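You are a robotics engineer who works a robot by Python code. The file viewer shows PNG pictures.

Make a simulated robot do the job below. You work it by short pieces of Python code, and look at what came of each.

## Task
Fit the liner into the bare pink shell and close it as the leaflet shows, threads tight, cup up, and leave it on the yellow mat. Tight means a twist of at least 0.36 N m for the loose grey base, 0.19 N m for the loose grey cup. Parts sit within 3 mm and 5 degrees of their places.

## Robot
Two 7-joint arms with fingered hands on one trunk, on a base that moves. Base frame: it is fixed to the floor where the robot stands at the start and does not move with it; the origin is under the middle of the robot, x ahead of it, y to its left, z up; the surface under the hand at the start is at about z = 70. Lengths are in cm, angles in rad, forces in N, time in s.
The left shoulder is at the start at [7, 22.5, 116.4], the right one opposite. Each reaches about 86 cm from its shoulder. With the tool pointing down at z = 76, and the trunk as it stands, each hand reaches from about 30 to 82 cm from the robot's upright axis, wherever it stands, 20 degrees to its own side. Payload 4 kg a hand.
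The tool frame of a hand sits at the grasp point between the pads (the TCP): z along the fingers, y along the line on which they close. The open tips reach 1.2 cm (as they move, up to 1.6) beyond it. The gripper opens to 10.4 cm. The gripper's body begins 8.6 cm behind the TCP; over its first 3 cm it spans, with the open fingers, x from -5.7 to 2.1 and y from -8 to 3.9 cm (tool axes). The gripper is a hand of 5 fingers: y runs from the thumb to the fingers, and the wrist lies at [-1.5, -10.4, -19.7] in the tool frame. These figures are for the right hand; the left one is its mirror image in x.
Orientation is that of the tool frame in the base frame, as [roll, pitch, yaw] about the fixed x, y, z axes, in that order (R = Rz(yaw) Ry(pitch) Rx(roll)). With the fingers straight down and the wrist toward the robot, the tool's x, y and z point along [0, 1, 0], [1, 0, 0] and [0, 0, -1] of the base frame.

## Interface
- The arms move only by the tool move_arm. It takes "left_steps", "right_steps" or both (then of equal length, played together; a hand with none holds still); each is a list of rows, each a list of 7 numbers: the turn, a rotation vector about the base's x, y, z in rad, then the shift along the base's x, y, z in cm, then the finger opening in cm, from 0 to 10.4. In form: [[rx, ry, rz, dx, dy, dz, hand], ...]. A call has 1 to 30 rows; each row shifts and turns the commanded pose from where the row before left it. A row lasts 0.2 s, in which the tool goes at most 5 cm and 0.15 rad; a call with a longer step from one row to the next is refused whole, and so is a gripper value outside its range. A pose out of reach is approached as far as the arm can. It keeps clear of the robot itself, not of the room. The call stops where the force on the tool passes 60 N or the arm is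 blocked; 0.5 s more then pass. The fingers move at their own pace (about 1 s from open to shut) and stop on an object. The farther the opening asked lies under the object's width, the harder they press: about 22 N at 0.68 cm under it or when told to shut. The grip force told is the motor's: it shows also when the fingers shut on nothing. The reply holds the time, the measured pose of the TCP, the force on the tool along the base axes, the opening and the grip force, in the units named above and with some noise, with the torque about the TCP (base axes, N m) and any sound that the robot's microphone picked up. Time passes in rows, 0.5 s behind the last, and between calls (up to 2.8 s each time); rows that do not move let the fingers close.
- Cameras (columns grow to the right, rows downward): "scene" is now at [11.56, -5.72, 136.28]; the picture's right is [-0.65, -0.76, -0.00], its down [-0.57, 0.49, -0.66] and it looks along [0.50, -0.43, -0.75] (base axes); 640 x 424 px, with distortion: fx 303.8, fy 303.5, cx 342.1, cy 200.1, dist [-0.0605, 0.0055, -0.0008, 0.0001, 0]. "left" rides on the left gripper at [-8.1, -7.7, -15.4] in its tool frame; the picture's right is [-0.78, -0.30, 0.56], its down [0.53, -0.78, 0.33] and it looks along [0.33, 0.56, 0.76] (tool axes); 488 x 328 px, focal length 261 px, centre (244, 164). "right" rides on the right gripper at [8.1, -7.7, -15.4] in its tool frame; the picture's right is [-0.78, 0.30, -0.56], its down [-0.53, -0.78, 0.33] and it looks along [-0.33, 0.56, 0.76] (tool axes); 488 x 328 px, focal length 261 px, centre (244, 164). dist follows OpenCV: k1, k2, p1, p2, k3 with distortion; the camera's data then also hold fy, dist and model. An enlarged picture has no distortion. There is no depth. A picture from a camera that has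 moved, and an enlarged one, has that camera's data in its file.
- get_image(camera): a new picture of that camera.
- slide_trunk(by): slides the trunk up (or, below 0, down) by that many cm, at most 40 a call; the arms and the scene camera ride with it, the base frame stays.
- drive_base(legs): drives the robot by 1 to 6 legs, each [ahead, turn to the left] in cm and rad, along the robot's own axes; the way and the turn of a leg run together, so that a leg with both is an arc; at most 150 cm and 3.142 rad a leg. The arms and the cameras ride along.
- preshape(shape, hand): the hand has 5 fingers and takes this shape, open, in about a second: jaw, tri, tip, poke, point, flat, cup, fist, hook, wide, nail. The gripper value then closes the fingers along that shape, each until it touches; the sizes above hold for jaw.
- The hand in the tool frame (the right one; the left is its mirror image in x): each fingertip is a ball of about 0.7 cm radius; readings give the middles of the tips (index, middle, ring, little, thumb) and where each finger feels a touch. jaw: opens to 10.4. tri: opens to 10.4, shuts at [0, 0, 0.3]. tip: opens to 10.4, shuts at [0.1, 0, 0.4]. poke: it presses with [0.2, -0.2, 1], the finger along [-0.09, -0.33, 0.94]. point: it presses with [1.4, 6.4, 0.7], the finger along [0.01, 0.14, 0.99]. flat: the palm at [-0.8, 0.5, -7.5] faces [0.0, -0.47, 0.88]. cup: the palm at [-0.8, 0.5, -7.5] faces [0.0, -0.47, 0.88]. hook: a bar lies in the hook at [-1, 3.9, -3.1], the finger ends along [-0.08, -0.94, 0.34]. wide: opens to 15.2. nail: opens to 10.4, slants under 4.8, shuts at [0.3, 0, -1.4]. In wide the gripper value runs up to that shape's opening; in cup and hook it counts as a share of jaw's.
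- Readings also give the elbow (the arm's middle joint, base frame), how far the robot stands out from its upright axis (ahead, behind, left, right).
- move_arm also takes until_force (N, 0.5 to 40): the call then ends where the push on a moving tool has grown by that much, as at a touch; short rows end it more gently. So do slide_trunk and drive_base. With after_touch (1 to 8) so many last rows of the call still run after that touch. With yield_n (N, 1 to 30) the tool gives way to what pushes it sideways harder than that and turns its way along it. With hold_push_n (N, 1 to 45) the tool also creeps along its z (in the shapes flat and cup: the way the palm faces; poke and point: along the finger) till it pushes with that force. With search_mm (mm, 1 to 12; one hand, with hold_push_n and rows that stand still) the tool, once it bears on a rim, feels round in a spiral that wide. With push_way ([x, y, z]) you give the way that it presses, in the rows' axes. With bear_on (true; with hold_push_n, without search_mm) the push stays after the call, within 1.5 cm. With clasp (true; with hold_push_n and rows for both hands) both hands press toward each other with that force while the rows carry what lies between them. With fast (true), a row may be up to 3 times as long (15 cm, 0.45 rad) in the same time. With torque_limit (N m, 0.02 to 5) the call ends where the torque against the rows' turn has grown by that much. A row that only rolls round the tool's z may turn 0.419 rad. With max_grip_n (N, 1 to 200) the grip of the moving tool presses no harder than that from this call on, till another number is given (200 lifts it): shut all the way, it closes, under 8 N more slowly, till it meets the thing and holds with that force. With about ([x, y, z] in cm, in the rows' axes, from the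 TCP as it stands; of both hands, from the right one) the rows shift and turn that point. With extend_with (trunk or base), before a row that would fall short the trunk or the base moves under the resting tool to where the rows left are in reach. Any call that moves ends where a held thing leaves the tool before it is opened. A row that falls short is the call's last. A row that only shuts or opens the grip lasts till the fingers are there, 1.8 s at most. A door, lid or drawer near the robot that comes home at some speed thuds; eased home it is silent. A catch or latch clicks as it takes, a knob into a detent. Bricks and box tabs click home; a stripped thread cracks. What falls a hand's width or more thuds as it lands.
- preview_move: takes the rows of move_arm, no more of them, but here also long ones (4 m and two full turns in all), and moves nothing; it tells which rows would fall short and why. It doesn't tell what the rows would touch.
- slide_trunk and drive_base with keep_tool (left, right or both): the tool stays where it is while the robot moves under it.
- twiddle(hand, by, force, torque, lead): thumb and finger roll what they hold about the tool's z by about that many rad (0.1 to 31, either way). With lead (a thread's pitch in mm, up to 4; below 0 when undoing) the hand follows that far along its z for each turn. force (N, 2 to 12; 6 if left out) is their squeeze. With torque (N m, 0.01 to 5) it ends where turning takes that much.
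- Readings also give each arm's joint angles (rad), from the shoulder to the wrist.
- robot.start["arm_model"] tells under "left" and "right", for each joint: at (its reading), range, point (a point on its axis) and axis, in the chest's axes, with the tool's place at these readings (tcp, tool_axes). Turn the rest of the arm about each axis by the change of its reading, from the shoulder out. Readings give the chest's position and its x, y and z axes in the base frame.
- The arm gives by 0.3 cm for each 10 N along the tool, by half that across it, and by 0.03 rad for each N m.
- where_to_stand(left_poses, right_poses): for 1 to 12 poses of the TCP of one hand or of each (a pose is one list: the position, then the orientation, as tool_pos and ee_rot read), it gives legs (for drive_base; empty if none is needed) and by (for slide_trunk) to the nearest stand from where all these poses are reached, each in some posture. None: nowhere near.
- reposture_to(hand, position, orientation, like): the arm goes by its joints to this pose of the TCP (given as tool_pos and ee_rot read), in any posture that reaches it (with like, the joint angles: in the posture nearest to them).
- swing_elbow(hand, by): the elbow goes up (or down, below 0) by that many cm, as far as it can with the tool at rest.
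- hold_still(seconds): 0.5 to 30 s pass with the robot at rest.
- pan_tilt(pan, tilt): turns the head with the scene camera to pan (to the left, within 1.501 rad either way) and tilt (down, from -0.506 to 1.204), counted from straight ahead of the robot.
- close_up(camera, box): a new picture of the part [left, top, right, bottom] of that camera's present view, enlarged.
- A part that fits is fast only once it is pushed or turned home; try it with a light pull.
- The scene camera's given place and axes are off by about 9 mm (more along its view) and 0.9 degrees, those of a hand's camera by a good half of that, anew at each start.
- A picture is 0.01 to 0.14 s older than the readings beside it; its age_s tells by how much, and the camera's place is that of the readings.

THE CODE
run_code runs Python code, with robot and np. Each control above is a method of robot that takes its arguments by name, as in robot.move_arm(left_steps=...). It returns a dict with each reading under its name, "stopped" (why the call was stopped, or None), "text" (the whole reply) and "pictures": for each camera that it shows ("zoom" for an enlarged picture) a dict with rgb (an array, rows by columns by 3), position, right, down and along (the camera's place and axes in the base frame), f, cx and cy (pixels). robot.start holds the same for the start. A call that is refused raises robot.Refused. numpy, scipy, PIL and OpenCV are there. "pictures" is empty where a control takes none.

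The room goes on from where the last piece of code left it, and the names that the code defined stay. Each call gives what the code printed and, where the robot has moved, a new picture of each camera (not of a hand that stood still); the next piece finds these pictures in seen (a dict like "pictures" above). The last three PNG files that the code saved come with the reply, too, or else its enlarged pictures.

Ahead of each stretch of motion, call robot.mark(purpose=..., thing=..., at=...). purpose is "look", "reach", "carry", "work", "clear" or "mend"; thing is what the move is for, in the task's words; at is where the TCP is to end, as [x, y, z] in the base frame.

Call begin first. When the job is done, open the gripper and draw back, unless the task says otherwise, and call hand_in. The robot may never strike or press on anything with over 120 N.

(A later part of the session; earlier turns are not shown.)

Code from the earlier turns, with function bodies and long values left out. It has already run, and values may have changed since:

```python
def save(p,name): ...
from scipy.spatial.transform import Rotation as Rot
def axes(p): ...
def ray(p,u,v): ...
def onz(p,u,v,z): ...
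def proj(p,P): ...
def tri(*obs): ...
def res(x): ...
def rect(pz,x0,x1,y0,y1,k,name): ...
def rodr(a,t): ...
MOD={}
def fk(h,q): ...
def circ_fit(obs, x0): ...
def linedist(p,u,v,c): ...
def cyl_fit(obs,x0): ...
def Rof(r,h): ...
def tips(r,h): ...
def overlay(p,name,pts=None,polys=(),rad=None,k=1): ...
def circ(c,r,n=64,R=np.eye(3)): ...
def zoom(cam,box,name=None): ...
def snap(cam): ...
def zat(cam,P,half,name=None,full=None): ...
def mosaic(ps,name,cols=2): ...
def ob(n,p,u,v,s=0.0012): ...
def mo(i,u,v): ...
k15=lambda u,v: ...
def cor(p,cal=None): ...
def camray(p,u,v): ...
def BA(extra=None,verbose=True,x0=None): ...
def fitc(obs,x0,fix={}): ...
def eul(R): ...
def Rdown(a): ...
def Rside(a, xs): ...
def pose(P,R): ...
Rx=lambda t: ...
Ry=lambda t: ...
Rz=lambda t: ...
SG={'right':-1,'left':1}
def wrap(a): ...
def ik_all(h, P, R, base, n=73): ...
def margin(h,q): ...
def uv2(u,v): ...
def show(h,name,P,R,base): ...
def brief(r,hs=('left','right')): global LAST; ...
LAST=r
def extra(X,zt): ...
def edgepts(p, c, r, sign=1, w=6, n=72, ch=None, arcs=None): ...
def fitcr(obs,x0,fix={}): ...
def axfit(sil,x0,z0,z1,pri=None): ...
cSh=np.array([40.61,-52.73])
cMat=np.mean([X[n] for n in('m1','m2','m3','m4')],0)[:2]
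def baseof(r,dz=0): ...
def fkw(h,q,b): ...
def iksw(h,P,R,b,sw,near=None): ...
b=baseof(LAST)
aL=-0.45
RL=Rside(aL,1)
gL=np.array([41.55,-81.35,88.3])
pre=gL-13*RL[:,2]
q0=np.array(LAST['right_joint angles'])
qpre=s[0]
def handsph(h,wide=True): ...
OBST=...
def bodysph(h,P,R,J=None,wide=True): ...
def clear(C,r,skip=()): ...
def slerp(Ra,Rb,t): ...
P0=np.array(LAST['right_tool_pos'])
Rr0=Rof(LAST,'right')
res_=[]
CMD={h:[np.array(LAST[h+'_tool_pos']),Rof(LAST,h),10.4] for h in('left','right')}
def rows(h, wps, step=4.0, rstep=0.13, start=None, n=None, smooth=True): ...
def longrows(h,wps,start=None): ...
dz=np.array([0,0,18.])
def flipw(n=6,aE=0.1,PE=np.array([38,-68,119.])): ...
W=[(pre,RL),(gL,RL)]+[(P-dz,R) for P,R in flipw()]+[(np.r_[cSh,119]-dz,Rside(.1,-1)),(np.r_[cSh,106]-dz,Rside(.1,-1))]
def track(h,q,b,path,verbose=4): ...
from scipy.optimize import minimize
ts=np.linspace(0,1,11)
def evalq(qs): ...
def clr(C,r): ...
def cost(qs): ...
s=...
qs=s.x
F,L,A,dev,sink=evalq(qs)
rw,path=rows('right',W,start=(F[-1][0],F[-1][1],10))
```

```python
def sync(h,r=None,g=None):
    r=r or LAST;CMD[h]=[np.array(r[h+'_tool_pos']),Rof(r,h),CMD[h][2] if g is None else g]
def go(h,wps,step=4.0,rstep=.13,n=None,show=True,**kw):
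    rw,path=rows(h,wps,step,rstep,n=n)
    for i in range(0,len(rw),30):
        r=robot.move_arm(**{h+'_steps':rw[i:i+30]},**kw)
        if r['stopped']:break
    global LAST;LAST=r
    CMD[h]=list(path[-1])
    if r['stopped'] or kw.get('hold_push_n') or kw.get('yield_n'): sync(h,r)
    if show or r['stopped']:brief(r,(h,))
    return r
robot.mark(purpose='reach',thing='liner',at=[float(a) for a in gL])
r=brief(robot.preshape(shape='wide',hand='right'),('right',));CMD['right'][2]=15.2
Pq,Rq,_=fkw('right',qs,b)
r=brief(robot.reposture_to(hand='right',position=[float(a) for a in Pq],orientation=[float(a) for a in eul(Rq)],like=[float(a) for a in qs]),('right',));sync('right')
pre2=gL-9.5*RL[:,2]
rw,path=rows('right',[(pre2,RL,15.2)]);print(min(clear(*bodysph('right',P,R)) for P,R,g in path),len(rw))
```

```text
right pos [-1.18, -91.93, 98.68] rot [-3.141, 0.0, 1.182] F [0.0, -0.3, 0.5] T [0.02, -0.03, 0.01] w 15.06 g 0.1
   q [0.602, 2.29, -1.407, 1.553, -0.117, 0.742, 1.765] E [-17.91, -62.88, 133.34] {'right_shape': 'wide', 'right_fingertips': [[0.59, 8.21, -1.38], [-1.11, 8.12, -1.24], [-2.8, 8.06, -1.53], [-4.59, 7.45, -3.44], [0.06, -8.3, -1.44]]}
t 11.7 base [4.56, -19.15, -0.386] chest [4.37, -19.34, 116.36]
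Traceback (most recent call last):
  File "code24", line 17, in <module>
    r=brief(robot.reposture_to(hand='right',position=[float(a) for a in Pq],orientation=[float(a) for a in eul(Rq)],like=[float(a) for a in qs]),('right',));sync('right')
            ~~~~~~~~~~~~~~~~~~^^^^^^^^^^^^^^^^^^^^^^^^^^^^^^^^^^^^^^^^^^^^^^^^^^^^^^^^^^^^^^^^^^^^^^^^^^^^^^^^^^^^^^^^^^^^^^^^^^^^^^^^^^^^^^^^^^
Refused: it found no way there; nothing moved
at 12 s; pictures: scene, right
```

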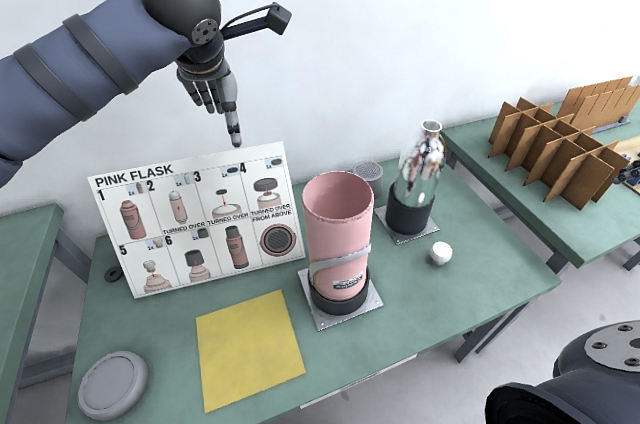

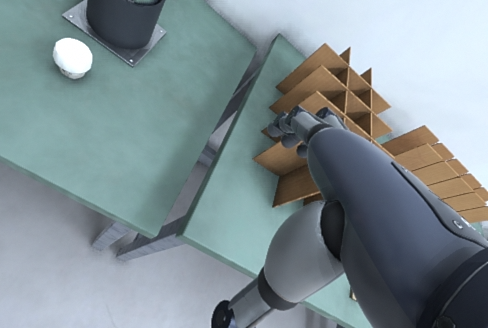

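```python
print(robot.preview_move(right_steps=longrows('right',[(Pq,Rq)]))['text'])
def camarm(h,q):
    P,R,J=fkw(h,q,b);c=P+R@np.array([-8.1*SG[h],-7.7,-15.4]);t=np.linspace(0,1,20)[:,None];return np.linalg.norm(J[5]*(1-t)+J[3]*t-c,axis=1)[[0,3,6,9]]
print(camarm('right',qs),camarm('right',q0),camarm('right',qpre),camarm('left',LAST['left_joint angles']))
print(eul(Rq),Pq)
import inspect
try: print(inspect.signature(robot.reposture_to),robot.reposture_to.__doc__)
except Exception as e: print(e)
```

```text
every row is in reach
right fingertips at the last pose, as now bent (base frame): [[24.5, -74.4, 90.1], [24.9, -74.9, 88.5], [24.7, -75.5, 86.9], [22.9, -75.7, 85.0], [21.9, -59.3, 84.2]]
[10.88  9.43 10.37 13.21] [10.88 10.48 12.22 15.39] [10.88 12.93 16.26 20.24] [10.89 15.   19.48 24.13]
[np.float64(1.4730894754570134), np.float64(-1.2327395329978976), np.float64(1.8487054093879525)] [ 24.51 -66.83  86.76]
(**given) None
at 12 s; pictures: scene
```

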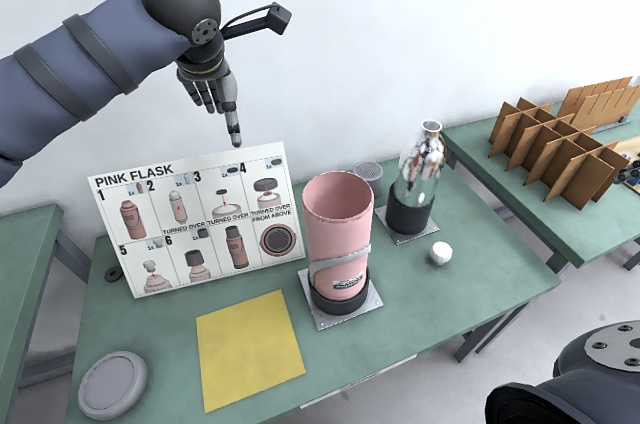

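```python
def camarm2(h,f):
    P,R,J=f;c=P+R@np.array([-8.1*SG[h],-7.7,-15.4]);t=np.linspace(.16,1,14)[:,None];return np.linalg.norm(J[5]*(1-t)+J[3]*t-c,axis=1).min()
def cost(qs):
    F,L,A,dev,sink=evalq(qs);c=min(clr(*bodysph('right',f[0],f[1])) for f in F)
    ca=np.array([camarm2('right',f) for f in F]);need=np.minimum(ca[0]+np.arange(11)*.15,11.6)
    return L+20*A+3*max(0,dev-12)**2+3*max(0,7-c)**2+3*max(0,sink-3)**2+3*np.linalg.norm(qs-qpre)+60*(np.maximum(0,need-ca)**2).sum()
s=minimize(cost,np.array([-.5,1.2,-.6,1.9,1.4,.7,.7]),method='L-BFGS-B',bounds=[(-.85,2),(.3,1.25),(-2,2),(.5,2.2),(-2.5,2.5),(.15,1.7),(-2.5,2.5)],options=dict(maxiter=80))
qs=s.x;F,L,A,dev,sink=evalq(qs);print(qs,L,A,dev,sink)
for f in F:print(f[0],f[1][:,2],f[1][:,0],'E',f[2][3],clear(*bodysph('right',*f)),round(camarm2('right',f),1))
rw,path=rows('right',W,start=(F[-1][0],F[-1][1],10));qq=track('right',qs,b,path);print(np.array([camarm2('right',fkw('right',q,b)) for q in qq]))
```

```text
[-0.49  1.25 -0.6   1.98  1.3   0.55  0.61] 76.90271868028438 2.747647840387189 7.85886339458136 0.0
[ -1.11 -91.84  98.85] [ 0. -0. -1.] [ 0.38  0.93 -0.  ] E [-17.99 -62.7  133.25] (28.9, 'table') 10.5
[  5.86 -89.53  95.56] [ 0.07  0.07 -0.99] [0.26 0.96 0.09] E [-15.61 -65.77 131.99] (22.7, 'liner') 10.5
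[ 11.8  -86.13  92.14] [ 0.14  0.16 -0.98] [0.16 0.97 0.18] E [-13.45 -68.43 130.06] (15.8, 'liner') 10.6
[ 16.66 -81.99  88.88] [ 0.21  0.26 -0.94] [0.08 0.96 0.28] E [-11.63 -70.61 127.55] (10.4, 'liner') 10.8
[ 20.49 -77.47  85.98] [ 0.28  0.36 -0.89] [0.03 0.92 0.38] E [-10.24 -72.25 124.58] (6.8, 'liner') 11.0
[ 23.39 -72.91  83.54] [ 0.34  0.45 -0.82] [0.01 0.88 0.48] E [ -9.37 -73.32 121.3 ] (4.8, 'liner') 11.2
[ 25.47 -68.57  81.56] [ 0.41  0.52 -0.75] [0.01 0.82 0.58] E [ -9.04 -73.8  117.85] (4.6, 'liner') 11.4
[ 26.84 -64.65  79.98] [ 0.47  0.58 -0.67] [0.04 0.75 0.67] E [ -9.29 -73.68 114.4 ] (6.1, 'stopper') 11.6
[ 27.61 -61.27  78.71] [ 0.53  0.6  -0.6 ] [0.08 0.66 0.74] E [-10.09 -72.98 111.09] (5.3, 'stopper') 11.9
[ 27.82 -58.48  77.64] [ 0.59  0.61 -0.53] [0.14 0.57 0.81] E [-11.4  -71.71 108.07] (5.0, 'table') 12.1
[ 27.53 -56.27  76.69] [ 0.64  0.6  -0.48] [0.21 0.46 0.86] E [-13.16 -69.91 105.49] (4.6, 'shell') 12.4
0 [-0.49  1.25 -0.6   1.98  1.3   0.55  0.61] err 0.0 E [-13.16 -69.91 105.49]
4 [-0.63  1.15 -0.43  2.02  1.64  0.87  0.47] err 0.0 E [-15.5  -67.63 103.75]
8 [-0.56  0.93 -0.31  2.07  1.92  1.09  0.3 ] err 0.0 E [-16.04 -63.54  98.31]
12 [-0.2   0.73 -0.3   1.94  2.13  1.17  0.11] err 0.0 E [ -8.82 -61.43  91.44]
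16 [ 0.02  0.71 -0.42  1.71  1.96  1.09  0.03] err 0.0 E [ -3.61 -63.08  90.95]
20 [ 0.    0.85 -0.52  1.67  1.61  1.12 -0.01] err 0.0 E [ -5.18 -65.73  93.78]
24 [ 0.02  0.99 -0.6   1.62  1.28  1.15 -0.08] err 0.0 E [ -6.13 -68.57  97.47]
28 [ 0.06  1.15 -0.66  1.59  0.98  1.16 -0.18] err 0.0 E [ -6.66 -71.09 101.82]
32 [ 0.12  1.3  -0.68  1.61  0.69  1.13 -0.3 ] err 0.0 E [ -7.09 -72.94 106.6 ]
36 [ 0.2   1.45 -0.68  1.69  0.4   1.05 -0.43] err 0.0 E [ -7.74 -73.91 111.51]
40 [ 0.23  1.54 -0.66  1.93  0.22  0.81 -0.55] err 0.0 E [ -8.33 -74.04 114.61]
44 [ 0.22  1.31 -0.74  2.1   0.08  0.49 -0.64] err 0.0 E [ -6.36 -73.28 106.98]
46 [ 0.16  1.16 -0.8   1.92  0.01  0.59 -0.74] err 0.0 E [ -5.56 -71.61 102.21]
[12.37 12.2  12.06 11.93 11.85 11.8  11.79 11.81 11.85 11.9  11.99 12.16
 12.4  12.6  12.71 12.74 12.75 12.77 12.81 12.8  12.81 12.84 12.89 12.92
 12.96 13.02 13.11 13.19 13.27 13.38 13.49 13.61 13.73 13.86 13.98 14.1
 14.23 14.34 14.45 14.58 14.68 14.72 14.68 14.67 14.75 14.87 14.98]
at 12 s; pictures: none, as the robot has not moved
```

```python
def mkcost(cmin,camin,q2max):
    def cost(qs):
        F,L,A,dev,sink=evalq(qs);c=min(clr(*bodysph('right',f[0],f[1])) for f in F)
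        ca=np.array([camarm2('right',f) for f in F])
        return L+20*A+3*max(0,dev-12)**2+10*max(0,cmin-c)**2+3*max(0,sink-3)**2+3*np.linalg.norm(qs-qpre)+200*(np.maximum(0,camin-ca)**2).sum()
    return cost
cands=[]
for cmin,camin,q2max in[(8,10.0,1.4),(8,10.4,1.4),(12,10.4,1.4)]:
  for x0 in([-.7,1.3,-.5,1.9,1.8,1,.1],[-.6,1.3,-.3,1.9,.5,.3,1.7]):
    s=minimize(mkcost(cmin,camin,q2max),np.array(x0,float),method='L-BFGS-B',bounds=[(-.9,2),(.3,q2max),(-2,2),(.5,2.2),(-2.5,2.5),(.1,1.7),(-2.5,2.5)],options=dict(maxiter=50))
    F,L,A,dev,sink=evalq(s.x);cands.append(s.x)
    print(cmin,camin,s.x,round(L),round(A,2),round(dev,1),F[-1][0],F[-1][1][:,2],min(clear(*bodysph('right',*f)) for f in F),round(min(camarm2('right',f) for f in F),1))
```

```text
8 10.0 [-0.11  1.4  -0.2   2.01  1.72  1.2  -0.05] 90 3.61 11.7 [ 36.64 -78.47 118.78] [ 0.94 -0.18  0.29] (5.2, 'liner') 10.0
8 10.0 [-0.6   1.29 -0.3   1.94  0.48  0.33  1.68] 74 2.85 8.1 [ 27.81 -57.44  78.61] [ 0.46  0.78 -0.43] (4.2, 'liner') 10.5
8 10.4 [-0.74  1.4  -0.6   2.2   1.68  0.91  0.26] 74 2.88 6.9 [ 22.64 -56.12  79.56] [ 0.73  0.43 -0.53] (7.6, 'liner') 10.3
8 10.4 [-0.64  1.33 -0.31  1.88  0.52  0.47  1.24] 72 2.85 7.9 [ 25.79 -58.84  77.21] [ 0.43  0.67 -0.61] (4.8, 'liner') 10.5
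12 10.4 [-0.68  1.37 -0.58  2.07  1.41  1.02  0.3 ] 66 2.93 5.1 [ 24.71 -59.49  82.11] [ 0.82  0.36 -0.45] (7.4, 'liner') 10.2
12 10.4 [-0.79  0.95 -0.07  1.79  0.48  0.8   2.16] 68 3.42 7.3 [ 24.52 -61.72  84.67] [0.73 0.62 0.29] (5.2, 'liner') 10.5
at 12 s; pictures: none, as the robot has not moved
```

```python
b=baseof(LAST,10);pre=gL-11*RL[:,2]
for sw in(.3,.6,.9):
  for P in(pre,gL):
    s=iksw('right',P,RL,b,sw,qpre);print(sw,s[0],round(camarm2('right',fkw('right',s[0],b)),1))
cands=[]
for cmin,camin,q2max in[(10,10.4,1.4),(14,10.4,1.4),(10,10.4,1.25)]:
  for x0 in([-.7,1.3,-.5,1.8,1.4,1,.1],[-.6,1.2,-.6,1.6,.8,.8,.3]):
    s=minimize(mkcost(cmin,camin,q2max),np.array(x0,float),method='L-BFGS-B',bounds=[(-.9,2),(.3,q2max),(-2,2),(.5,2.2),(-2.5,2.5),(.1,1.7),(-2.5,2.5)],options=dict(maxiter=50))
    F,L,A,dev,sink=evalq(s.x);cands.append(s.x)
    print(cmin,camin,s.x,round(L),round(A,2),round(dev,1),F[-1][0],F[-1][1][:,2],min(clear(*bodysph('right',*f)) for f in F),round(min(camarm2('right',f) for f in F),1))
```

```text
0.3 [-0.33  0.1   0.16  1.69  1.42  0.59  0.36] 12.8
0.3 [-0.01  0.19  0.04  1.39  1.54  0.65  0.29] 12.8
0.6 [-0.34  0.33 -0.05  1.69  1.63  0.82  0.34] 12.3
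0.6 [ 0.01  0.38 -0.2   1.39  1.75  0.85  0.31] 12.4
0.9 [-0.3   0.54 -0.28  1.69  1.8   1.05  0.38] 11.7
0.9 [ 0.08  0.56 -0.47  1.39  1.94  1.04  0.38] 11.7
10 10.4 [-0.73  1.4  -0.61  1.91  1.14  0.93 -0.  ] 69 3.15 6.7 [ 19.32 -59.9   84.88] [ 0.64  0.24 -0.73] (9.4, 'liner') 10.3
10 10.4 [-0.14  1.4  -0.67  1.5   1.66  0.32  0.87] 54 2.42 9.2 [ 28.75 -86.44  85.75] [ 0.73  0.24 -0.64] (9.8, 'stopper') 10.5
14 10.4 [-0.83  1.4  -0.95  2.19  1.38  0.93  0.03] 98 3.04 9.6 [  8.22 -44.79  85.22] [ 0.44  0.56 -0.7 ] (13.8, 'shell') 10.3
14 10.4 [ 0.36  1.4  -1.27  1.19  1.48  0.45  1.25] 58 2.26 5.7 [ 24.93 -96.29  85.76] [ 0.77  0.11 -0.63] (13.8, 'stopper') 10.5
10 10.4 [-0.77  1.25 -0.59  1.81  1.08  0.83  0.75] 77 2.82 8.5 [ 16.48 -57.47  81.67] [ 0.64  0.56 -0.52] (9.7, 'liner') 10.4
10 10.4 [-0.12  1.25 -0.16  1.96  1.63  0.55  1.07] 88 3.01 7.3 [ 42.1  -73.92 120.16] [0.86 0.42 0.29] (9.6, 'liner') 10.5
at 12 s; pictures: none, as the robot has not moved
```

```python
qs=cands[3];Pq,Rq,_=fkw('right',qs,b)
rw,path=rows('right',[(gL-15*RL[:,2]+[0,-2,0],slerp(Rq,RL,.8),15.2),(pre,RL,15.2)],start=(Pq,Rq,15.2));qq=track('right',qs,b,path,2)
print([(clear(*bodysph('right',*fkw('right',q,b))),round(camarm2('right',fkw('right',q,b)),1)) for q in qq])
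r=brief(robot.slide_trunk(by=10),('right',));sync('left');sync('right')
r=brief(robot.reposture_to(hand='right',position=[float(a) for a in Pq],orientation=[float(a) for a in eul(Rq)],like=[float(a) for a in qs]),('right',));sync('right')
```

```text
0 [ 0.36  1.4  -1.27  1.19  1.48  0.45  1.25] err 0.0 E [ -6.95 -73.79 119.59]
2 [ 0.24  1.42 -1.25  1.49  2.03  0.76  0.82] err 0.0 E [ -7.87 -73.54 119.77]
4 [ 0.18  1.34 -1.25  1.68  2.2   1.11  0.7 ] err 0.0 E [ -7.56 -72.97 117.18]
6 [ 0.16  1.18 -1.23  1.77  2.24  1.42  0.64] err 0.0 E [ -6.36 -71.42 112.29]
8 [ 0.2   0.97 -1.18  1.69  2.24  1.58  0.64] err 0.0 E [ -3.2  -68.74 106.65]
[((13.8, 'stopper'), np.float64(12.1)), ((11.7, 'stopper'), np.float64(11.9)), ((10.3, 'liner'), np.float64(11.5)), ((9.3, 'liner'), np.float64(11.1)), ((9.0, 'liner'), np.float64(10.6)), ((9.3, 'liner'), np.float64(10.1)), ((9.7, 'liner'), np.float64(9.8)), ((8.9, 'stopper'), np.float64(9.5)), ((7.5, 'stopper'), np.float64(9.3))]
right pos [-1.15, -91.86, 108.69] rot [-3.141, -0.002, 1.182] F [0.1, 1.1, 0.9] T [0.01, 0.0, 0.0] w 15.14 g 0.0
   q [0.6, 2.29, -1.408, 1.553, -0.113, 0.742, 1.761] E [-18.03, -62.72, 142.99] {'right_shape': 'wide', 'right_fingertips': [[0.59, 8.21, -1.38], [-1.12, 8.34, -1.24], [-2.8, 8.26, -1.71], [-4.51, 7.6, -3.59], [0.02, -8.25, -1.52]]}
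t 13.4 base [4.56, -19.15, -0.386] chest [4.3, -19.43, 126.39]
right pos [24.99, -96.35, 85.8] rot [2.979, -0.88, 0.343] F [0.0, -0.3, 0.5] T [-0.01, 0.0, -0.02] w 15.14 g 0.1
   q [0.314, 1.4, -1.201, 1.199, 1.485, 0.436, 1.232] E [-7.51, -73.75, 119.48] {'right_shape': 'wide', 'right_fingertips': [[0.59, 8.21, -1.38], [-1.12, 8.34, -1.24], [-2.8, 8.26, -1.71], [-4.51, 7.6, -3.59], [0.02, -8.25, -1.52]]}
t 16.7 base [4.56, -19.15, -0.386] chest [4.33, -19.31, 126.4]
at 17 s; pictures: scene, right, left
```

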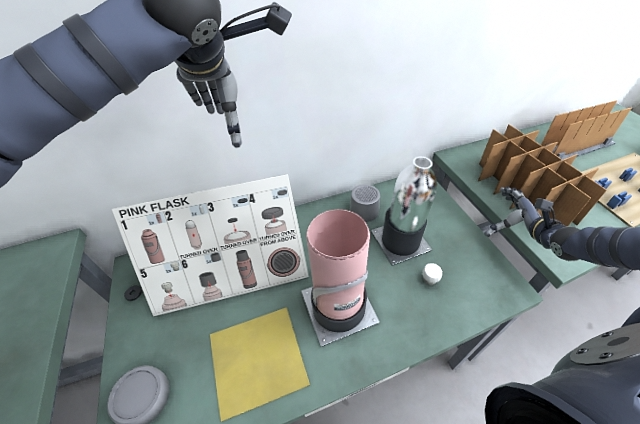

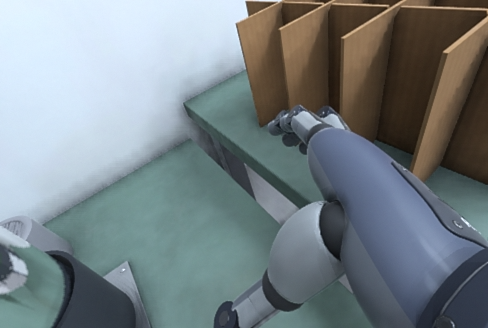

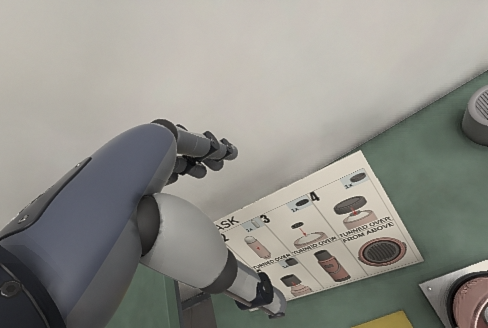

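```python
def jplan(h,P,R,sw,near=None,skip=(),wide=True,verbose=True):
    b=baseof(LAST);qa=np.array(LAST[h+'_joint angles']);s=iksw(h,P,R,b,sw,qa if near is None else near)
    F=[fkw(h,qa+(s[0]-qa)*t,b) for t in np.linspace(0,1,11)]
    cl=[clear(*bodysph(h,*f,wide=wide),skip=skip) for f in F];ca=[camarm2(h,f) for f in F]
    if verbose:
        print('q',s[0],'sw',round(s[1],2))
        for f,c,a in zip(F,cl,ca):print('  ',f[0],f[1][:,2],'E',f[2][3],c,round(a,1))
    return s[0],min(cl)[0],min(ca)
def repost(h,P,R,q):
    r=brief(robot.reposture_to(hand=h,position=[float(a) for a in P],orientation=[float(a) for a in eul(R)],like=[float(a) for a in q]),(h,));CMD[h]=[np.array(P,float),R,CMD[h][2]];return r
pre=gL-12*RL[:,2]
q,cl,ca=jplan('right',pre,RL,.6,qpre)
if cl>4.5 and ca>10.4: repost('right',pre,RL,q)
```

```text
q [-0.37  0.31 -0.03  1.7   1.61  0.81  0.35] sw 0.61
   [ 24.92 -96.28  85.86] [ 0.77  0.1  -0.63] E [ -7.22 -73.68 119.55] (13.7, 'liner') 12.2
   [ 30.12 -90.54  84.11] [ 0.82  0.18 -0.54] E [ -6.35 -72.99 116.16] (7.9, 'liner') 12.1
   [ 34.27 -85.18  83.38] [ 0.87  0.23 -0.45] E [ -5.8  -71.8  112.82] (4.7, 'liner') 12.0
   [ 37.41 -80.56  83.51] [ 0.91  0.25 -0.35] E [ -5.58 -70.13 109.61] (1.1, 'liner') 11.9
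   [ 39.56 -76.94  84.27] [ 0.94  0.23 -0.25] E [ -5.66 -68.02 106.61] (-2.8, 'liner') 11.9
   [ 40.74 -74.47  85.39] [ 0.97  0.18 -0.15] E [ -6.02 -65.51 103.9 ] (-5.2, 'liner') 11.9
   [ 40.92 -73.16  86.59] [ 0.99  0.1  -0.08] E [ -6.62 -62.63 101.53] (-5.9, 'liner') 11.9
   [ 40.06 -72.92  87.62] [ 1.   -0.01 -0.02] E [ -7.41 -59.44  99.55] (-4.0, 'liner') 12.0
   [ 38.11 -73.54  88.3 ] [ 0.99 -0.14  0.01] E [ -8.34 -55.99  98.03] (-1.0, 'liner') 12.1
   [ 35.01 -74.72  88.53] [ 0.96 -0.28  0.02] E [ -9.36 -52.33  96.97] (3.4, 'liner') 12.2
   [ 30.74 -76.14  88.31] [ 0.9  -0.44  0.  ] E [-10.4  -48.52  96.41] (7.8, 'stopper') 12.3
at 17 s; pictures: none, as the robot has not moved
```

```python
wps=[(gL-15*RL[:,2]+[0,-2,0],slerp(Rq,RL,.8),15.2),(pre,RL,15.2)]
rw,path=rows('right',wps);pv=robot.preview_move(right_steps=rw);print(pv['text'])
if 'every row is in reach' in pv['text']: go('right',wps)
```

```text
every row is in reach
right fingertips at the last pose, as now bent (base frame): [[25.9, -82.9, 88.9], [25.9, -83.0, 87.2], [25.6, -82.8, 85.5], [24.2, -81.4, 83.8], [32.9, -68.0, 88.2]]
  > right joints allow a turn about the tool's z of: [1.92, -4.014]
right pos [30.81, -75.94, 88.19] rot [0.712, -1.563, 1.984] F [0.5, 0.4, -0.2] T [-0.01, 0.03, 0.02] w 15.14 g 0.0
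   q [0.131, 0.962, -1.121, 1.703, 2.196, 1.585, 0.635] E [-4.04, -68.19, 106.47] {'right_shape': 'wide', 'right_fingertips': [[0.59, 8.21, -1.38], [-1.12, 8.34, -1.24], [-2.8, 8.26, -1.71], [-4.51, 7.6, -3.59], [0.02, -8.25, -1.52]], "right joints allow a turn about the tool's z of": [1.92, -4.014]}
t 18.8 base [4.56, -19.15, -0.386] chest [4.38, -19.29, 126.37]
at 19 s; pictures: scene, right
```

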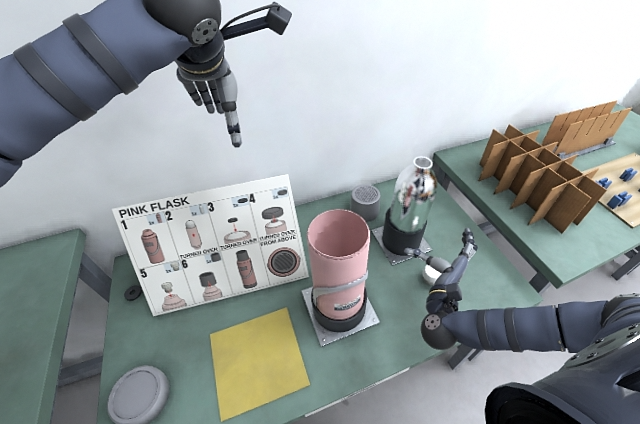

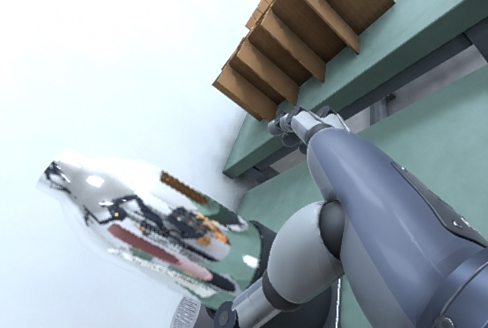

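```python
r=brief(robot.swing_elbow(hand='right',by=-9),('right',))
S3=snap('scene');R3=snap('right')
D1=zoom('scene',[385,205,515,335]);D2=zoom('scene',[360,150,480,265])
tr3=tips(LAST,'right')
Pn,Rn=np.array(LAST['right_tool_pos']),Rof(LAST,'right')
grid=[np.array([[.6,y,z] for z in(-12,2)])@Rn.T+Pn for y in(-8,-6,-4,-2,0,2,4,6,8)]+[np.array([[.6,y,z] for y in(-8,8)])@Rn.T+Pn for z in(-12,-10,-8,-6,-4,-2,0,2)]
overlay(cor(D1),'a.png',tr3,polys=grid,rad=.7,k=2)
lc=lambda z:np.array([41.96,-81.3,75])+(np.array([41.05,-81.26,102.3])-np.array([41.96,-81.3,75]))*(z-75)/27.3
overlay(cor(D2),'b.png',None,polys=[circ(lc(z),5.13) for z in(82,88,93)]+[circ(lc(102.3),2.2)],k=2)
overlay(cor(R3),'c.png',tr3,polys=[circ(lc(z),5.13) for z in(82,88,93)]+[circ(lc(102.3),2.2)],rad=.7,k=2)
```

```text
right pos [30.76, -75.95, 88.2] rot [1.298, -1.561, 1.399] F [-0.6, 0.5, -0.1] T [-0.02, 0.01, -0.02] w 15.14 g 0.0
   q [-0.363, 0.438, -0.159, 1.703, 1.696, 0.949, 0.375] E [-11.12, -52.18, 97.77] {'right_shape': 'wide', 'right_fingertips': [[0.59, 8.21, -1.38], [-1.12, 8.34, -1.24], [-2.8, 8.26, -1.71], [-4.51, 7.6, -3.59], [0.02, -8.25, -1.52]]}
t 20.5 base [4.56, -19.15, -0.386] chest [4.39, -19.34, 126.5]
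at 21 s; pictures: scene, a.png, b.png, c.png
```

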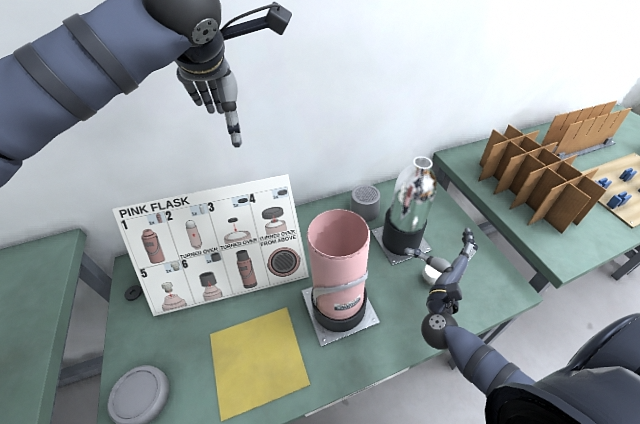

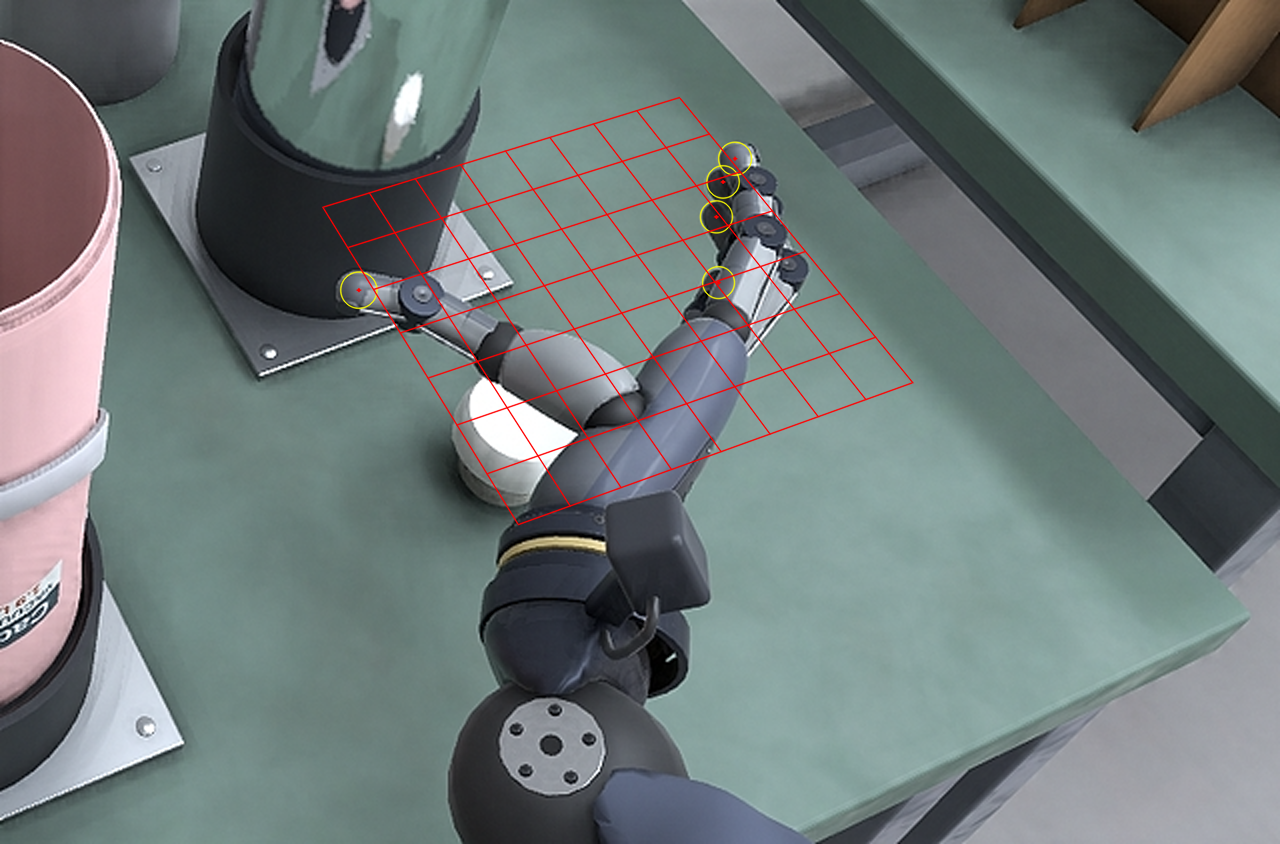

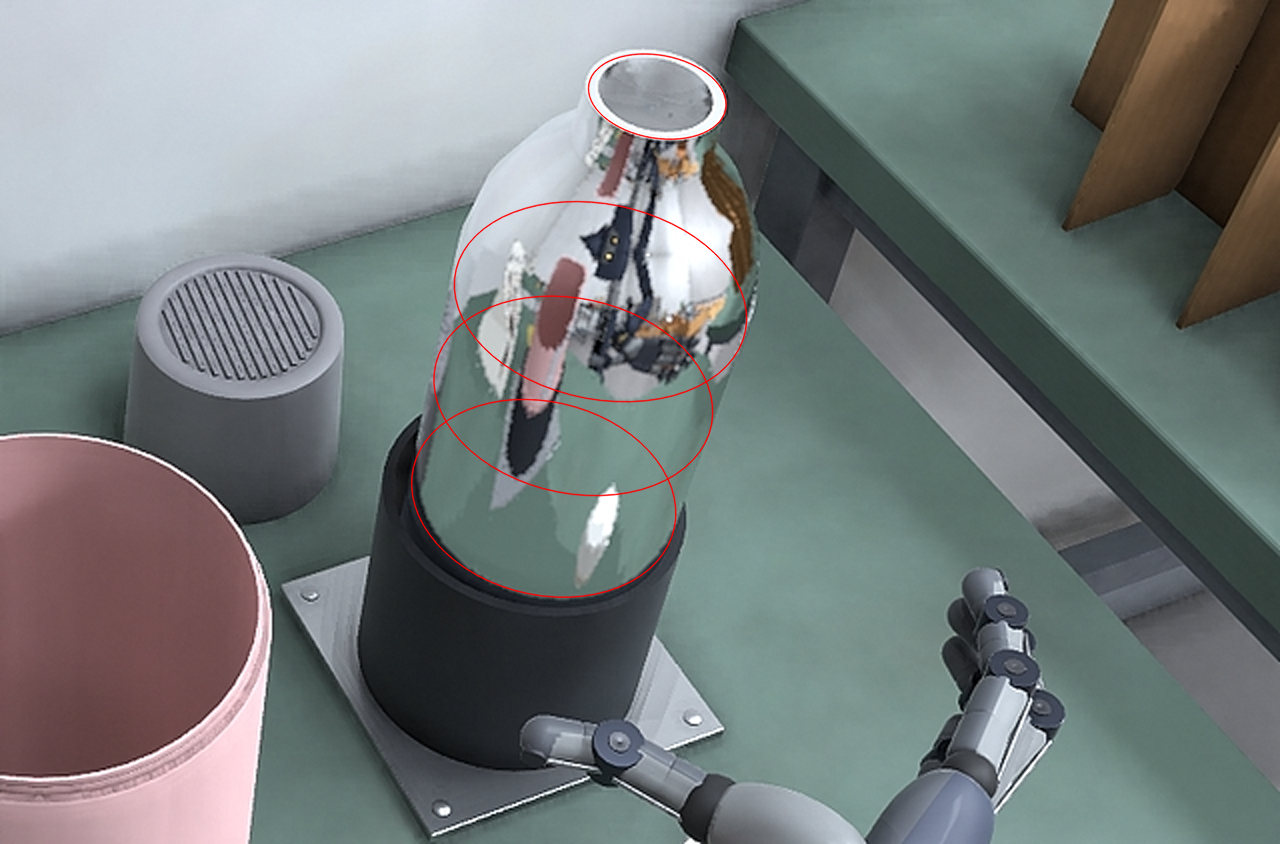

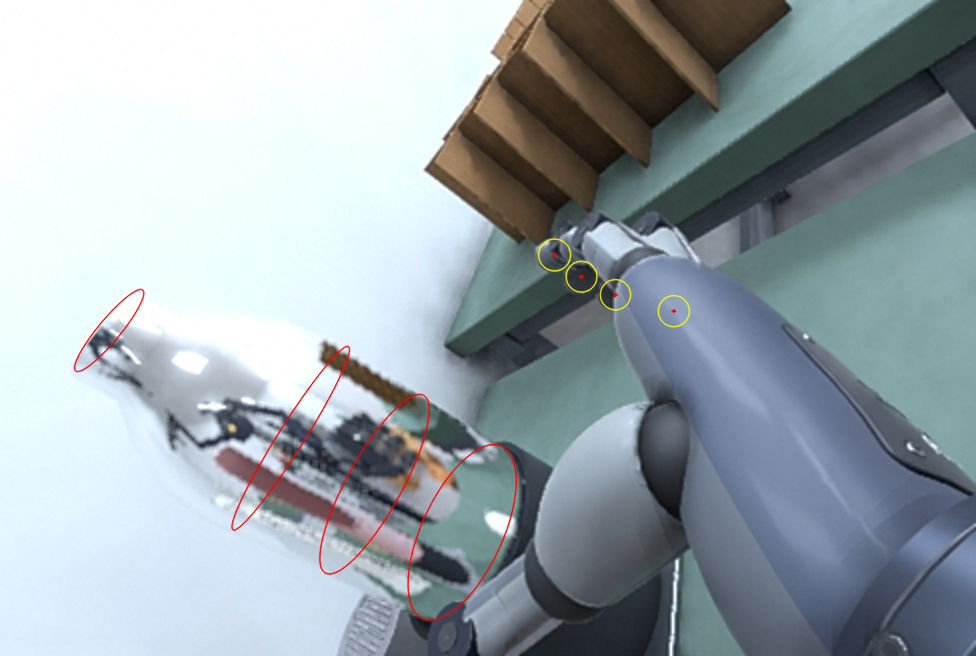

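```python
def tilt_to(a,b_):
    a=np.array(a,float)/np.linalg.norm(a);b_=np.array(b_,float)/np.linalg.norm(b_);v=np.cross(a,b_)
    return Rot.from_rotvec(v/(np.linalg.norm(v)+1e-12)*np.arccos(np.clip(a@b_,-1,1))).as_matrix()
axL=lc(100)-lc(80);RLg=tilt_to([0,0,1],axL)@RL
gL=lc(88.3)+[0,-.05,0]+0.2*RLg[:,2];print(gL)
robot.mark(purpose='reach',thing='liner',at=[float(a) for a in gL])
go('right',[(gL-3*RLg[:,2],RLg,13.5)],step=3,show=False)
go('right',[(gL,RLg,12.5)],step=1.0,until_force=5)
def grip(h,g,n=1,**kw):
    r=robot.move_arm(**{h+'_steps':[[0,0,0,0,0,0,float(g)]]*n},**kw);CMD[h][2]=g;return brief(r,(h,))
if not LAST['stopped']: grip('right',9.0,3,max_grip_n=20)
```

```text
[ 41.7  -81.42  88.31]
  > right joints allow a turn about the tool's z of: [0.873, -6.283]
right pos [41.51, -81.32, 88.33] rot [-0.16, -1.534, 2.857] F [0.6, 0.2, -0.2] T [-0.03, -0.02, 0.01] w 12.55 g 0.1
   q [0.017, 0.37, -0.197, 1.365, 1.688, 0.846, 0.382] E [0.39, -54.37, 95.27] {'right_shape': 'wide', 'right_fingertips': [[0.62, 6.98, -0.27], [-1.13, 6.99, -0.26], [-2.72, 7.06, -0.6], [-4.27, 6.38, -2.4], [-0.01, -6.93, -0.37]], "right joints allow a turn about the tool's z of": [0.873, -6.283]}
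t 23.6 base [4.56, -19.15, -0.386] chest [4.44, -19.3, 126.41]
  > right joints allow a turn about the tool's z of: [0.873, -6.283]
right pos [41.48, -81.33, 88.35] rot [-0.168, -1.536, 2.865] F [-0.3, 0.3, -0.3] T [-0.06, 0.08, -0.04] w 9.7 g 12.6
   q [0.016, 0.37, -0.197, 1.365, 1.689, 0.846, 0.38] E [0.39, -54.37, 95.27] {'right_mean force': [-0.2, 0.02, 0.36], 'right_shape': 'wide', 'right_fingertips': [[0.62, 5.82, 0.28], [-1.1, 5.58, 0.39], [-2.74, 5.65, -0.05], [-4.15, 5.1, -1.62], [0.03, -5.7, 0.26]], 'right_touch': [[0.6, 4.93, -0.64], [-1.1, 4.96, 0.35], [-2.74, 5.0, -0.06], [-4.39, 3.89, -2.75], [0.18, -4.78, -1.12]], "right joints allow a turn about the tool's z of": [0.873, -6.283]}
t 25.1 base [4.56, -19.15, -0.386] chest [4.44, -19.3, 126.41]
at 25 s; pictures: scene, right
```

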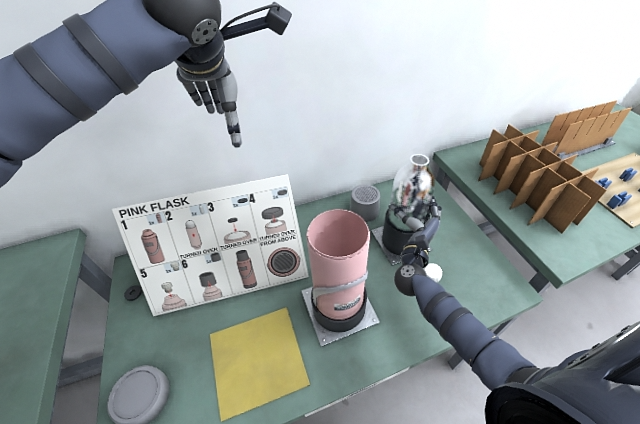

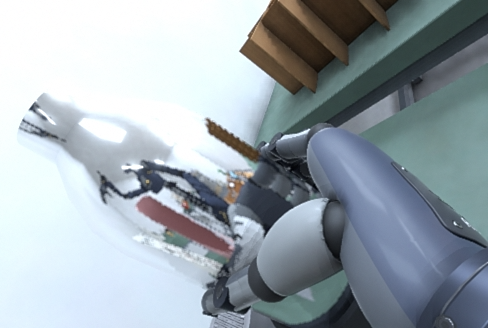

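```python
def branch_table(h,P,As,b,Rf=Rdown,sws=(.6,.9,1.2,1.5,1.8,2.1)):
    for a in As:
        sol=ik_all(h,P,Rf(a),b,127);line=f'a={a:5.2f} '
        for sw in sws:
            c=[s for s in sol if abs(s[1]-sw)<.026 and s[0][1]<1.57]
            line+='| '+' '.join('%s(%.1f,%.1f,%.1f)c%.0f'%('!' if margin(h,s[0])<.15 else '',*s[0][4:],camarm2(h,fkw(h,s[0],b))) for s in c)+' '
        print(line)
b=baseof(LAST,12)
print('screw');branch_table('left',[*cSh,103],np.arange(.4,-3,-.4),b,sws=(.9,1.5,2.1))
print('top');branch_table('left',[*cSh,121],np.arange(-.4,-2,-.4),b,sws=(.9,1.5,2.1))
b=baseof(LAST,-12)
print('ring');branch_table('left',[83.4,-14.2,70],np.arange(.8,-1.3,-.4),b,sws=(.6,1.2,1.8))
print('base');branch_table('left',[56,-5.8,72],np.arange(.8,-1.3,-.4),b,sws=(.6,1.2,1.8))
b=baseof(LAST,-5)
print('side');branch_table('left',[*cMat,84],np.arange(-.8,-2.1,-.4),b,lambda a:Rside(a,-1),sws=(0.2,.6,1.2))
```

```text
screw
a= 0.40 |  |  |  
a= 0.00 | !(0.2,-1.9,1.7)c15 | !(0.8,-1.7,2.1)c15 !(-2.4,1.7,-1.1)c15 |  
a=-0.40 | (0.2,-1.7,1.4)c15 | (0.7,-1.5,1.8)c16 (-2.5,1.5,-1.4)c16 | !(1.0,-1.2,2.0)c16 !(-2.1,1.2,-1.1)c16 
a=-0.80 | (0.3,-1.4,1.0)c15 !(-2.8,1.4,-2.1)c15 | (0.6,-1.2,1.4)c16 (-2.5,1.2,-1.7)c16 | (0.9,-0.9,1.8)c16 (-2.3,0.9,-1.4)c16 
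a=-1.20 | (0.5,-1.2,0.6)c14 (-2.6,1.2,-2.6)c14 | (0.7,-1.0,1.0)c15 (-2.4,1.0,-2.2)c15 | (0.9,-0.7,1.4)c15 (-2.3,0.7,-1.7)c15 
a=-1.60 | (0.8,-1.1,0.1)c13 | (1.1,-0.8,0.4)c14 (-2.1,0.8,-2.8)c14 | (1.3,-0.4,0.6)c14 (-1.9,0.4,-2.5)c14 
a=-2.00 | (1.2,-1.1,-0.5)c11 (-2.0,1.1,2.6)c11 | (1.6,-0.8,-0.4)c12 (-1.6,0.8,2.7)c12 | (2.2,-0.4,-0.6)c13 (-0.9,0.4,2.5)c13 
a=-2.40 | (1.4,-1.3,-1.0)c8 (-1.7,1.3,2.1)c8 | (1.9,-1.0,-1.1)c10 (-1.2,1.0,2.1)c10 | (2.6,-0.7,-1.3)c11 (-0.5,0.7,1.8)c11 
a=-2.80 | !(1.5,-1.5,-1.5)c6 !(-1.6,1.5,1.6)c6 | (2.1,-1.3,-1.6)c7 (-1.1,1.3,1.6)c7 | !(2.7,-1.1,-1.7)c9 !(-0.5,1.1,1.4)c9 
top
a=-0.40 |  | (0.9,-1.7,1.7)c15 (-2.2,1.7,-1.5)c15 | (1.3,-1.3,1.8)c16 (-1.8,1.3,-1.3)c16 
a=-0.80 | (0.5,-1.8,1.0)c14 (-2.6,1.8,-2.2)c14 | (0.9,-1.5,1.3)c15 (-2.2,1.5,-1.8)c15 | (1.3,-1.1,1.5)c16 (-1.9,1.1,-1.6)c16 
a=-1.20 | (0.7,-1.6,0.6)c14 (-2.4,1.6,-2.5)c14 | (1.1,-1.2,0.9)c15 (-2.1,1.2,-2.3)c15 | (1.4,-0.8,1.1)c15 (-1.8,0.8,-2.1)c15 
a=-1.60 | (1.0,-1.5,0.2)c13 !(-2.1,1.5,-3.0)c13 | (1.3,-1.0,0.3)c14 (-1.8,1.0,-2.8)c14 | (1.7,-0.6,0.4)c14 (-1.4,0.6,-2.8)c14 
ring
a= 0.80 | (-0.1,-1.2,1.5)c16 | (0.5,-1.1,1.6)c16 (-2.7,1.1,-1.6)c16 | (1.0,-1.1,1.6)c16 (-2.1,1.1,-1.5)c16 
a= 0.40 | (-0.0,-1.1,1.1)c15 | (0.4,-1.1,1.3)c16 (-2.7,1.1,-1.8)c16 | (0.9,-0.9,1.5)c16 (-2.3,0.9,-1.6)c16 
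a= 0.00 | (0.2,-0.9,0.6)c15 | (0.6,-0.9,0.9)c15 (-2.6,0.9,-2.3)c15 | (0.9,-0.7,1.1)c15 (-2.2,0.7,-2.0)c15 
a=-0.40 | (0.6,-0.8,-0.0)c13 | (0.9,-0.7,0.2)c14 !(-2.2,0.7,-2.9)c14 | (1.4,-0.5,0.4)c14 (-1.8,0.5,-2.8)c14 
a=-0.80 | (1.0,-0.9,-0.8)c11 (-2.1,0.9,2.4)c11 | (1.5,-0.7,-0.7)c12 (-1.6,0.7,2.4)c12 | (2.2,-0.6,-0.8)c12 (-1.0,0.6,2.4)c12 
a=-1.20 |  |  |  
base
a= 0.80 | !(-0.2,-1.9,1.5)c15 | (0.3,-1.8,2.0)c15 | (0.7,-1.6,2.5)c14 (-2.5,1.6,-0.6)c14 
a= 0.40 | (-0.1,-1.6,1.1)c15 | (0.2,-1.6,1.7)c16 | (0.4,-1.4,2.2)c15 !(-2.7,1.4,-1.0)c15 
a= 0.00 | (0.1,-1.3,0.7)c15 | (0.2,-1.3,1.2)c16 | (0.2,-1.1,1.8)c16 
a=-0.40 | (0.4,-1.2,0.1)c13 | (0.4,-1.0,0.7)c15 !(-2.7,1.0,-2.5)c15 | (0.3,-0.8,1.3)c16 !(-2.9,0.8,-1.8)c16 
a=-0.80 | (0.7,-1.2,-0.4)c11 (-2.4,1.2,2.7)c11 | (0.8,-0.9,0.0)c13 | (0.7,-0.5,0.6)c14 (-2.5,0.5,-2.5)c14 
a=-1.20 | (1.0,-1.4,-0.8)c9 (-2.2,1.4,2.3)c9 | (1.2,-1.0,-0.6)c11 (-1.9,1.0,2.5)c11 | (1.5,-0.5,-0.4)c13 (-1.7,0.5,2.7)c13 
side
a=-0.80 | !(-1.5,-1.4,-3.0)c12 (1.6,1.4,0.2)c12 | !(-1.3,-1.7,-2.9)c11 (1.9,1.7,0.2)c11 |  
a=-1.20 | (-1.8,-0.7,-2.8)c13 (1.3,0.7,0.4)c13 | (-1.5,-1.0,-2.8)c12 (1.6,1.0,0.3)c12 | (-1.2,-1.5,-2.7)c10 (1.9,1.5,0.4)c10 
a=-1.60 | (2.3,-0.4,-0.6)c13 (-0.9,0.4,2.5)c13 | !(-2.8,-0.3,-1.7)c13 (0.4,0.3,1.5)c13 | (-1.8,-0.7,-2.4)c12 (1.4,0.7,0.7)c12 
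a=-2.00 | (1.8,-1.0,-0.2)c12 !(-1.4,1.0,3.0)c12 | (2.2,-0.7,-0.3)c12 (-1.0,0.7,2.8)c12 | (0.1,0.5,2.0)c12
at 25 s; pictures: none, as the robot has not moved
```

```python
robot.mark(purpose='carry',thing='liner',at=[41.7,-81.4,101.3])
go('right',[(None,None,8.2)],n=1,show=False,max_grip_n=22)
go('right',[(gL+[0,0,1.5],None,8.2)],n=3)
```

```text
> right joints allow a turn about the tool's z of: [0.873, -6.283]
right pos [41.69, -81.41, 89.71] rot [-0.175, -1.535, 2.872] F [0.3, 0.1, -4.4] T [0.04, 0.02, 0.0] w 9.73 g 21.7
   q [0.007, 0.384, -0.187, 1.428, 1.747, 0.845, 0.312] E [-0.33, -54.79, 95.59] {'right_shape': 'wide', 'right_fingertips': [[0.62, 5.82, 0.28], [-1.1, 5.58, 0.39], [-2.67, 5.58, 0.04], [-4.13, 5.27, -1.71], [-0.07, -5.5, 0.24]], 'right_touch': [[0.59, 5.13, -0.59], [-1.02, 5.09, 0.44], [-2.78, 4.99, 0.02], [-4.21, 4.83, -1.46], [-0.04, -4.81, -1.05]], "right joints allow a turn about the tool's z of": [0.873, -6.283]}
t 26.8 base [4.56, -19.15, -0.386] chest [4.49, -19.35, 126.4]
at 27 s; pictures: scene, right
```

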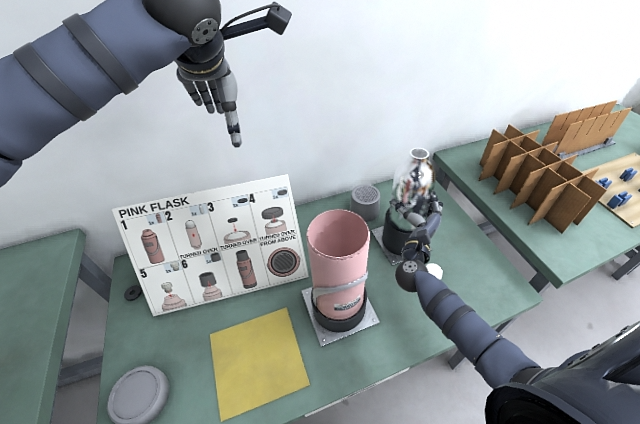

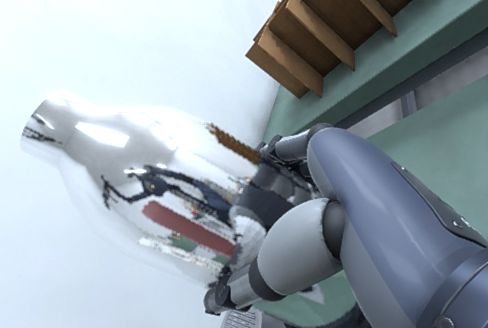

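```python
r=brief(robot.slide_trunk(by=12));sync('left');sync('right')
b=baseof(LAST);qL0=np.array(LAST['left_joint angles'])
aT=-1.3;waitP=np.r_[cSh+np.array([3,17]),131]
sT=iksw('left',np.r_[cSh,122],Rdown(aT),b,1.3,np.array([1.3,0,-1.3,1.7,1,-1.2,.8]));print(sT)
sW=iksw('left',waitP,Rdown(aT),b,1.5,sT[0]);print(sW)
def evalL(qs,n=15):
    F=[fkw('left',qL0+(qs-qL0)*t,b) for t in np.linspace(0,1,n)];Ps=np.array([f[0] for f in F])
    e=Ps[-1]-Ps[0];tt=np.clip((Ps-Ps[0])@e/(e@e),0,1);dev=np.linalg.norm(Ps-Ps[0]-tt[:,None]*e,axis=1).max()
    return F,np.linalg.norm(np.diff(Ps,axis=0),axis=1).sum(),dev,min(Ps[0,2],Ps[-1,2])-Ps[:,2].min(),min(camarm2('left',f) for f in F)
F,L,dev,sink,ca=evalL(sW[0]);print(L,dev,sink,ca)
for f in F:print(f[0],f[1][:,2],round(camarm2('left',f),1))
```

```text
left pos [60.43, -46.66, 131.65] rot [-3.141, 0.001, 1.183] F [0.3, 0.4, 1.1] T [0.01, 0.03, -0.03] w 10.34 g 0.1
   q [1.709, 0.131, -1.351, 1.33, -2.094, 1.581, -2.002] E [50.49, -11.3, 143.53] {'left_shape': 'jaw', 'left_fingertips': [[-0.63, 5.84, 0.31], [1.03, 5.9, 0.38], [2.79, 5.91, 0.0], [4.3, 5.61, -1.91], [0.03, -5.85, 0.23]]}
right pos [41.76, -81.51, 101.78] rot [-0.175, -1.535, 2.872] F [0.2, 0.3, -4.3] T [-0.01, 0.02, 0.03] w 9.49 g 21.8
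   q [0.007, 0.386, -0.19, 1.428, 1.747, 0.85, 0.314] E [-0.26, -55.01, 107.81] {'right_shape': 'wide', 'right_fingertips': [[0.51, 5.7, 0.3], [-1.12, 5.56, 0.38], [-2.8, 5.59, -0.01], [-4.3, 5.8, -1.99], [-0.07, -5.5, 0.24]], 'right_touch': [[0.68, 5.13, -0.66], [-1.16, 5.24, 0.34], [-2.86, 5.07, 0.09], None, [0.01, -4.77, -1.21]]}
t 28.8 base [4.56, -19.15, -0.386] chest [4.34, -19.39, 138.29]
(array([ 1.44,  0.05, -1.33,  1.68,  1.05, -1.31,  0.69]), np.float64(1.3089969389957474), array([ 49.61, -13.92, 134.32]))
(array([ 1.72,  0.58, -1.3 ,  2.1 ,  1.46, -1.29,  0.67]), np.float64(1.4835298641951802), array([ 51.78,   3.28, 142.96]))
86.50399255760875 31.755194123512947 0.0 13.484074200281988
[ 60.22 -46.69 131.76] [ 0. -0. -1.] 15.1
[ 54.04 -50.89 132.18] [-0.28 -0.25 -0.93] 15.5
[ 47.68 -53.83 134.94] [-0.55 -0.44 -0.71] 15.8
[ 42.37 -55.46 139.66] [-0.74 -0.56 -0.38] 15.8
[ 39.06 -55.96 145.5 ] [-0.77 -0.63  0.01] 15.7
[ 38.21 -55.71 151.36] [-0.64 -0.67  0.37] 15.3
[ 39.67 -55.09 156.09] [-0.37 -0.69  0.62] 14.9
[ 42.79 -54.38 158.81] [-0.02 -0.71  0.71] 14.4
[ 46.6  -53.64 158.99] [ 0.33 -0.73  0.6 ] 13.9
[ 50.04 -52.74 156.65] [ 0.59 -0.73  0.34] 13.6
[ 52.23 -51.39 152.24] [ 0.72 -0.7  -0.02] 13.5
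[ 52.61 -49.24 146.54] [ 0.69 -0.61 -0.4 ] 13.5
[ 51.08 -45.99 140.51] [ 0.52 -0.45 -0.72] 13.8
[ 47.89 -41.47 135.08] [ 0.27 -0.24 -0.93] 14.1
[ 43.63 -35.73 131.01] [ 0. -0. -1.] 14.4
at 29 s; pictures: scene, right, left
```

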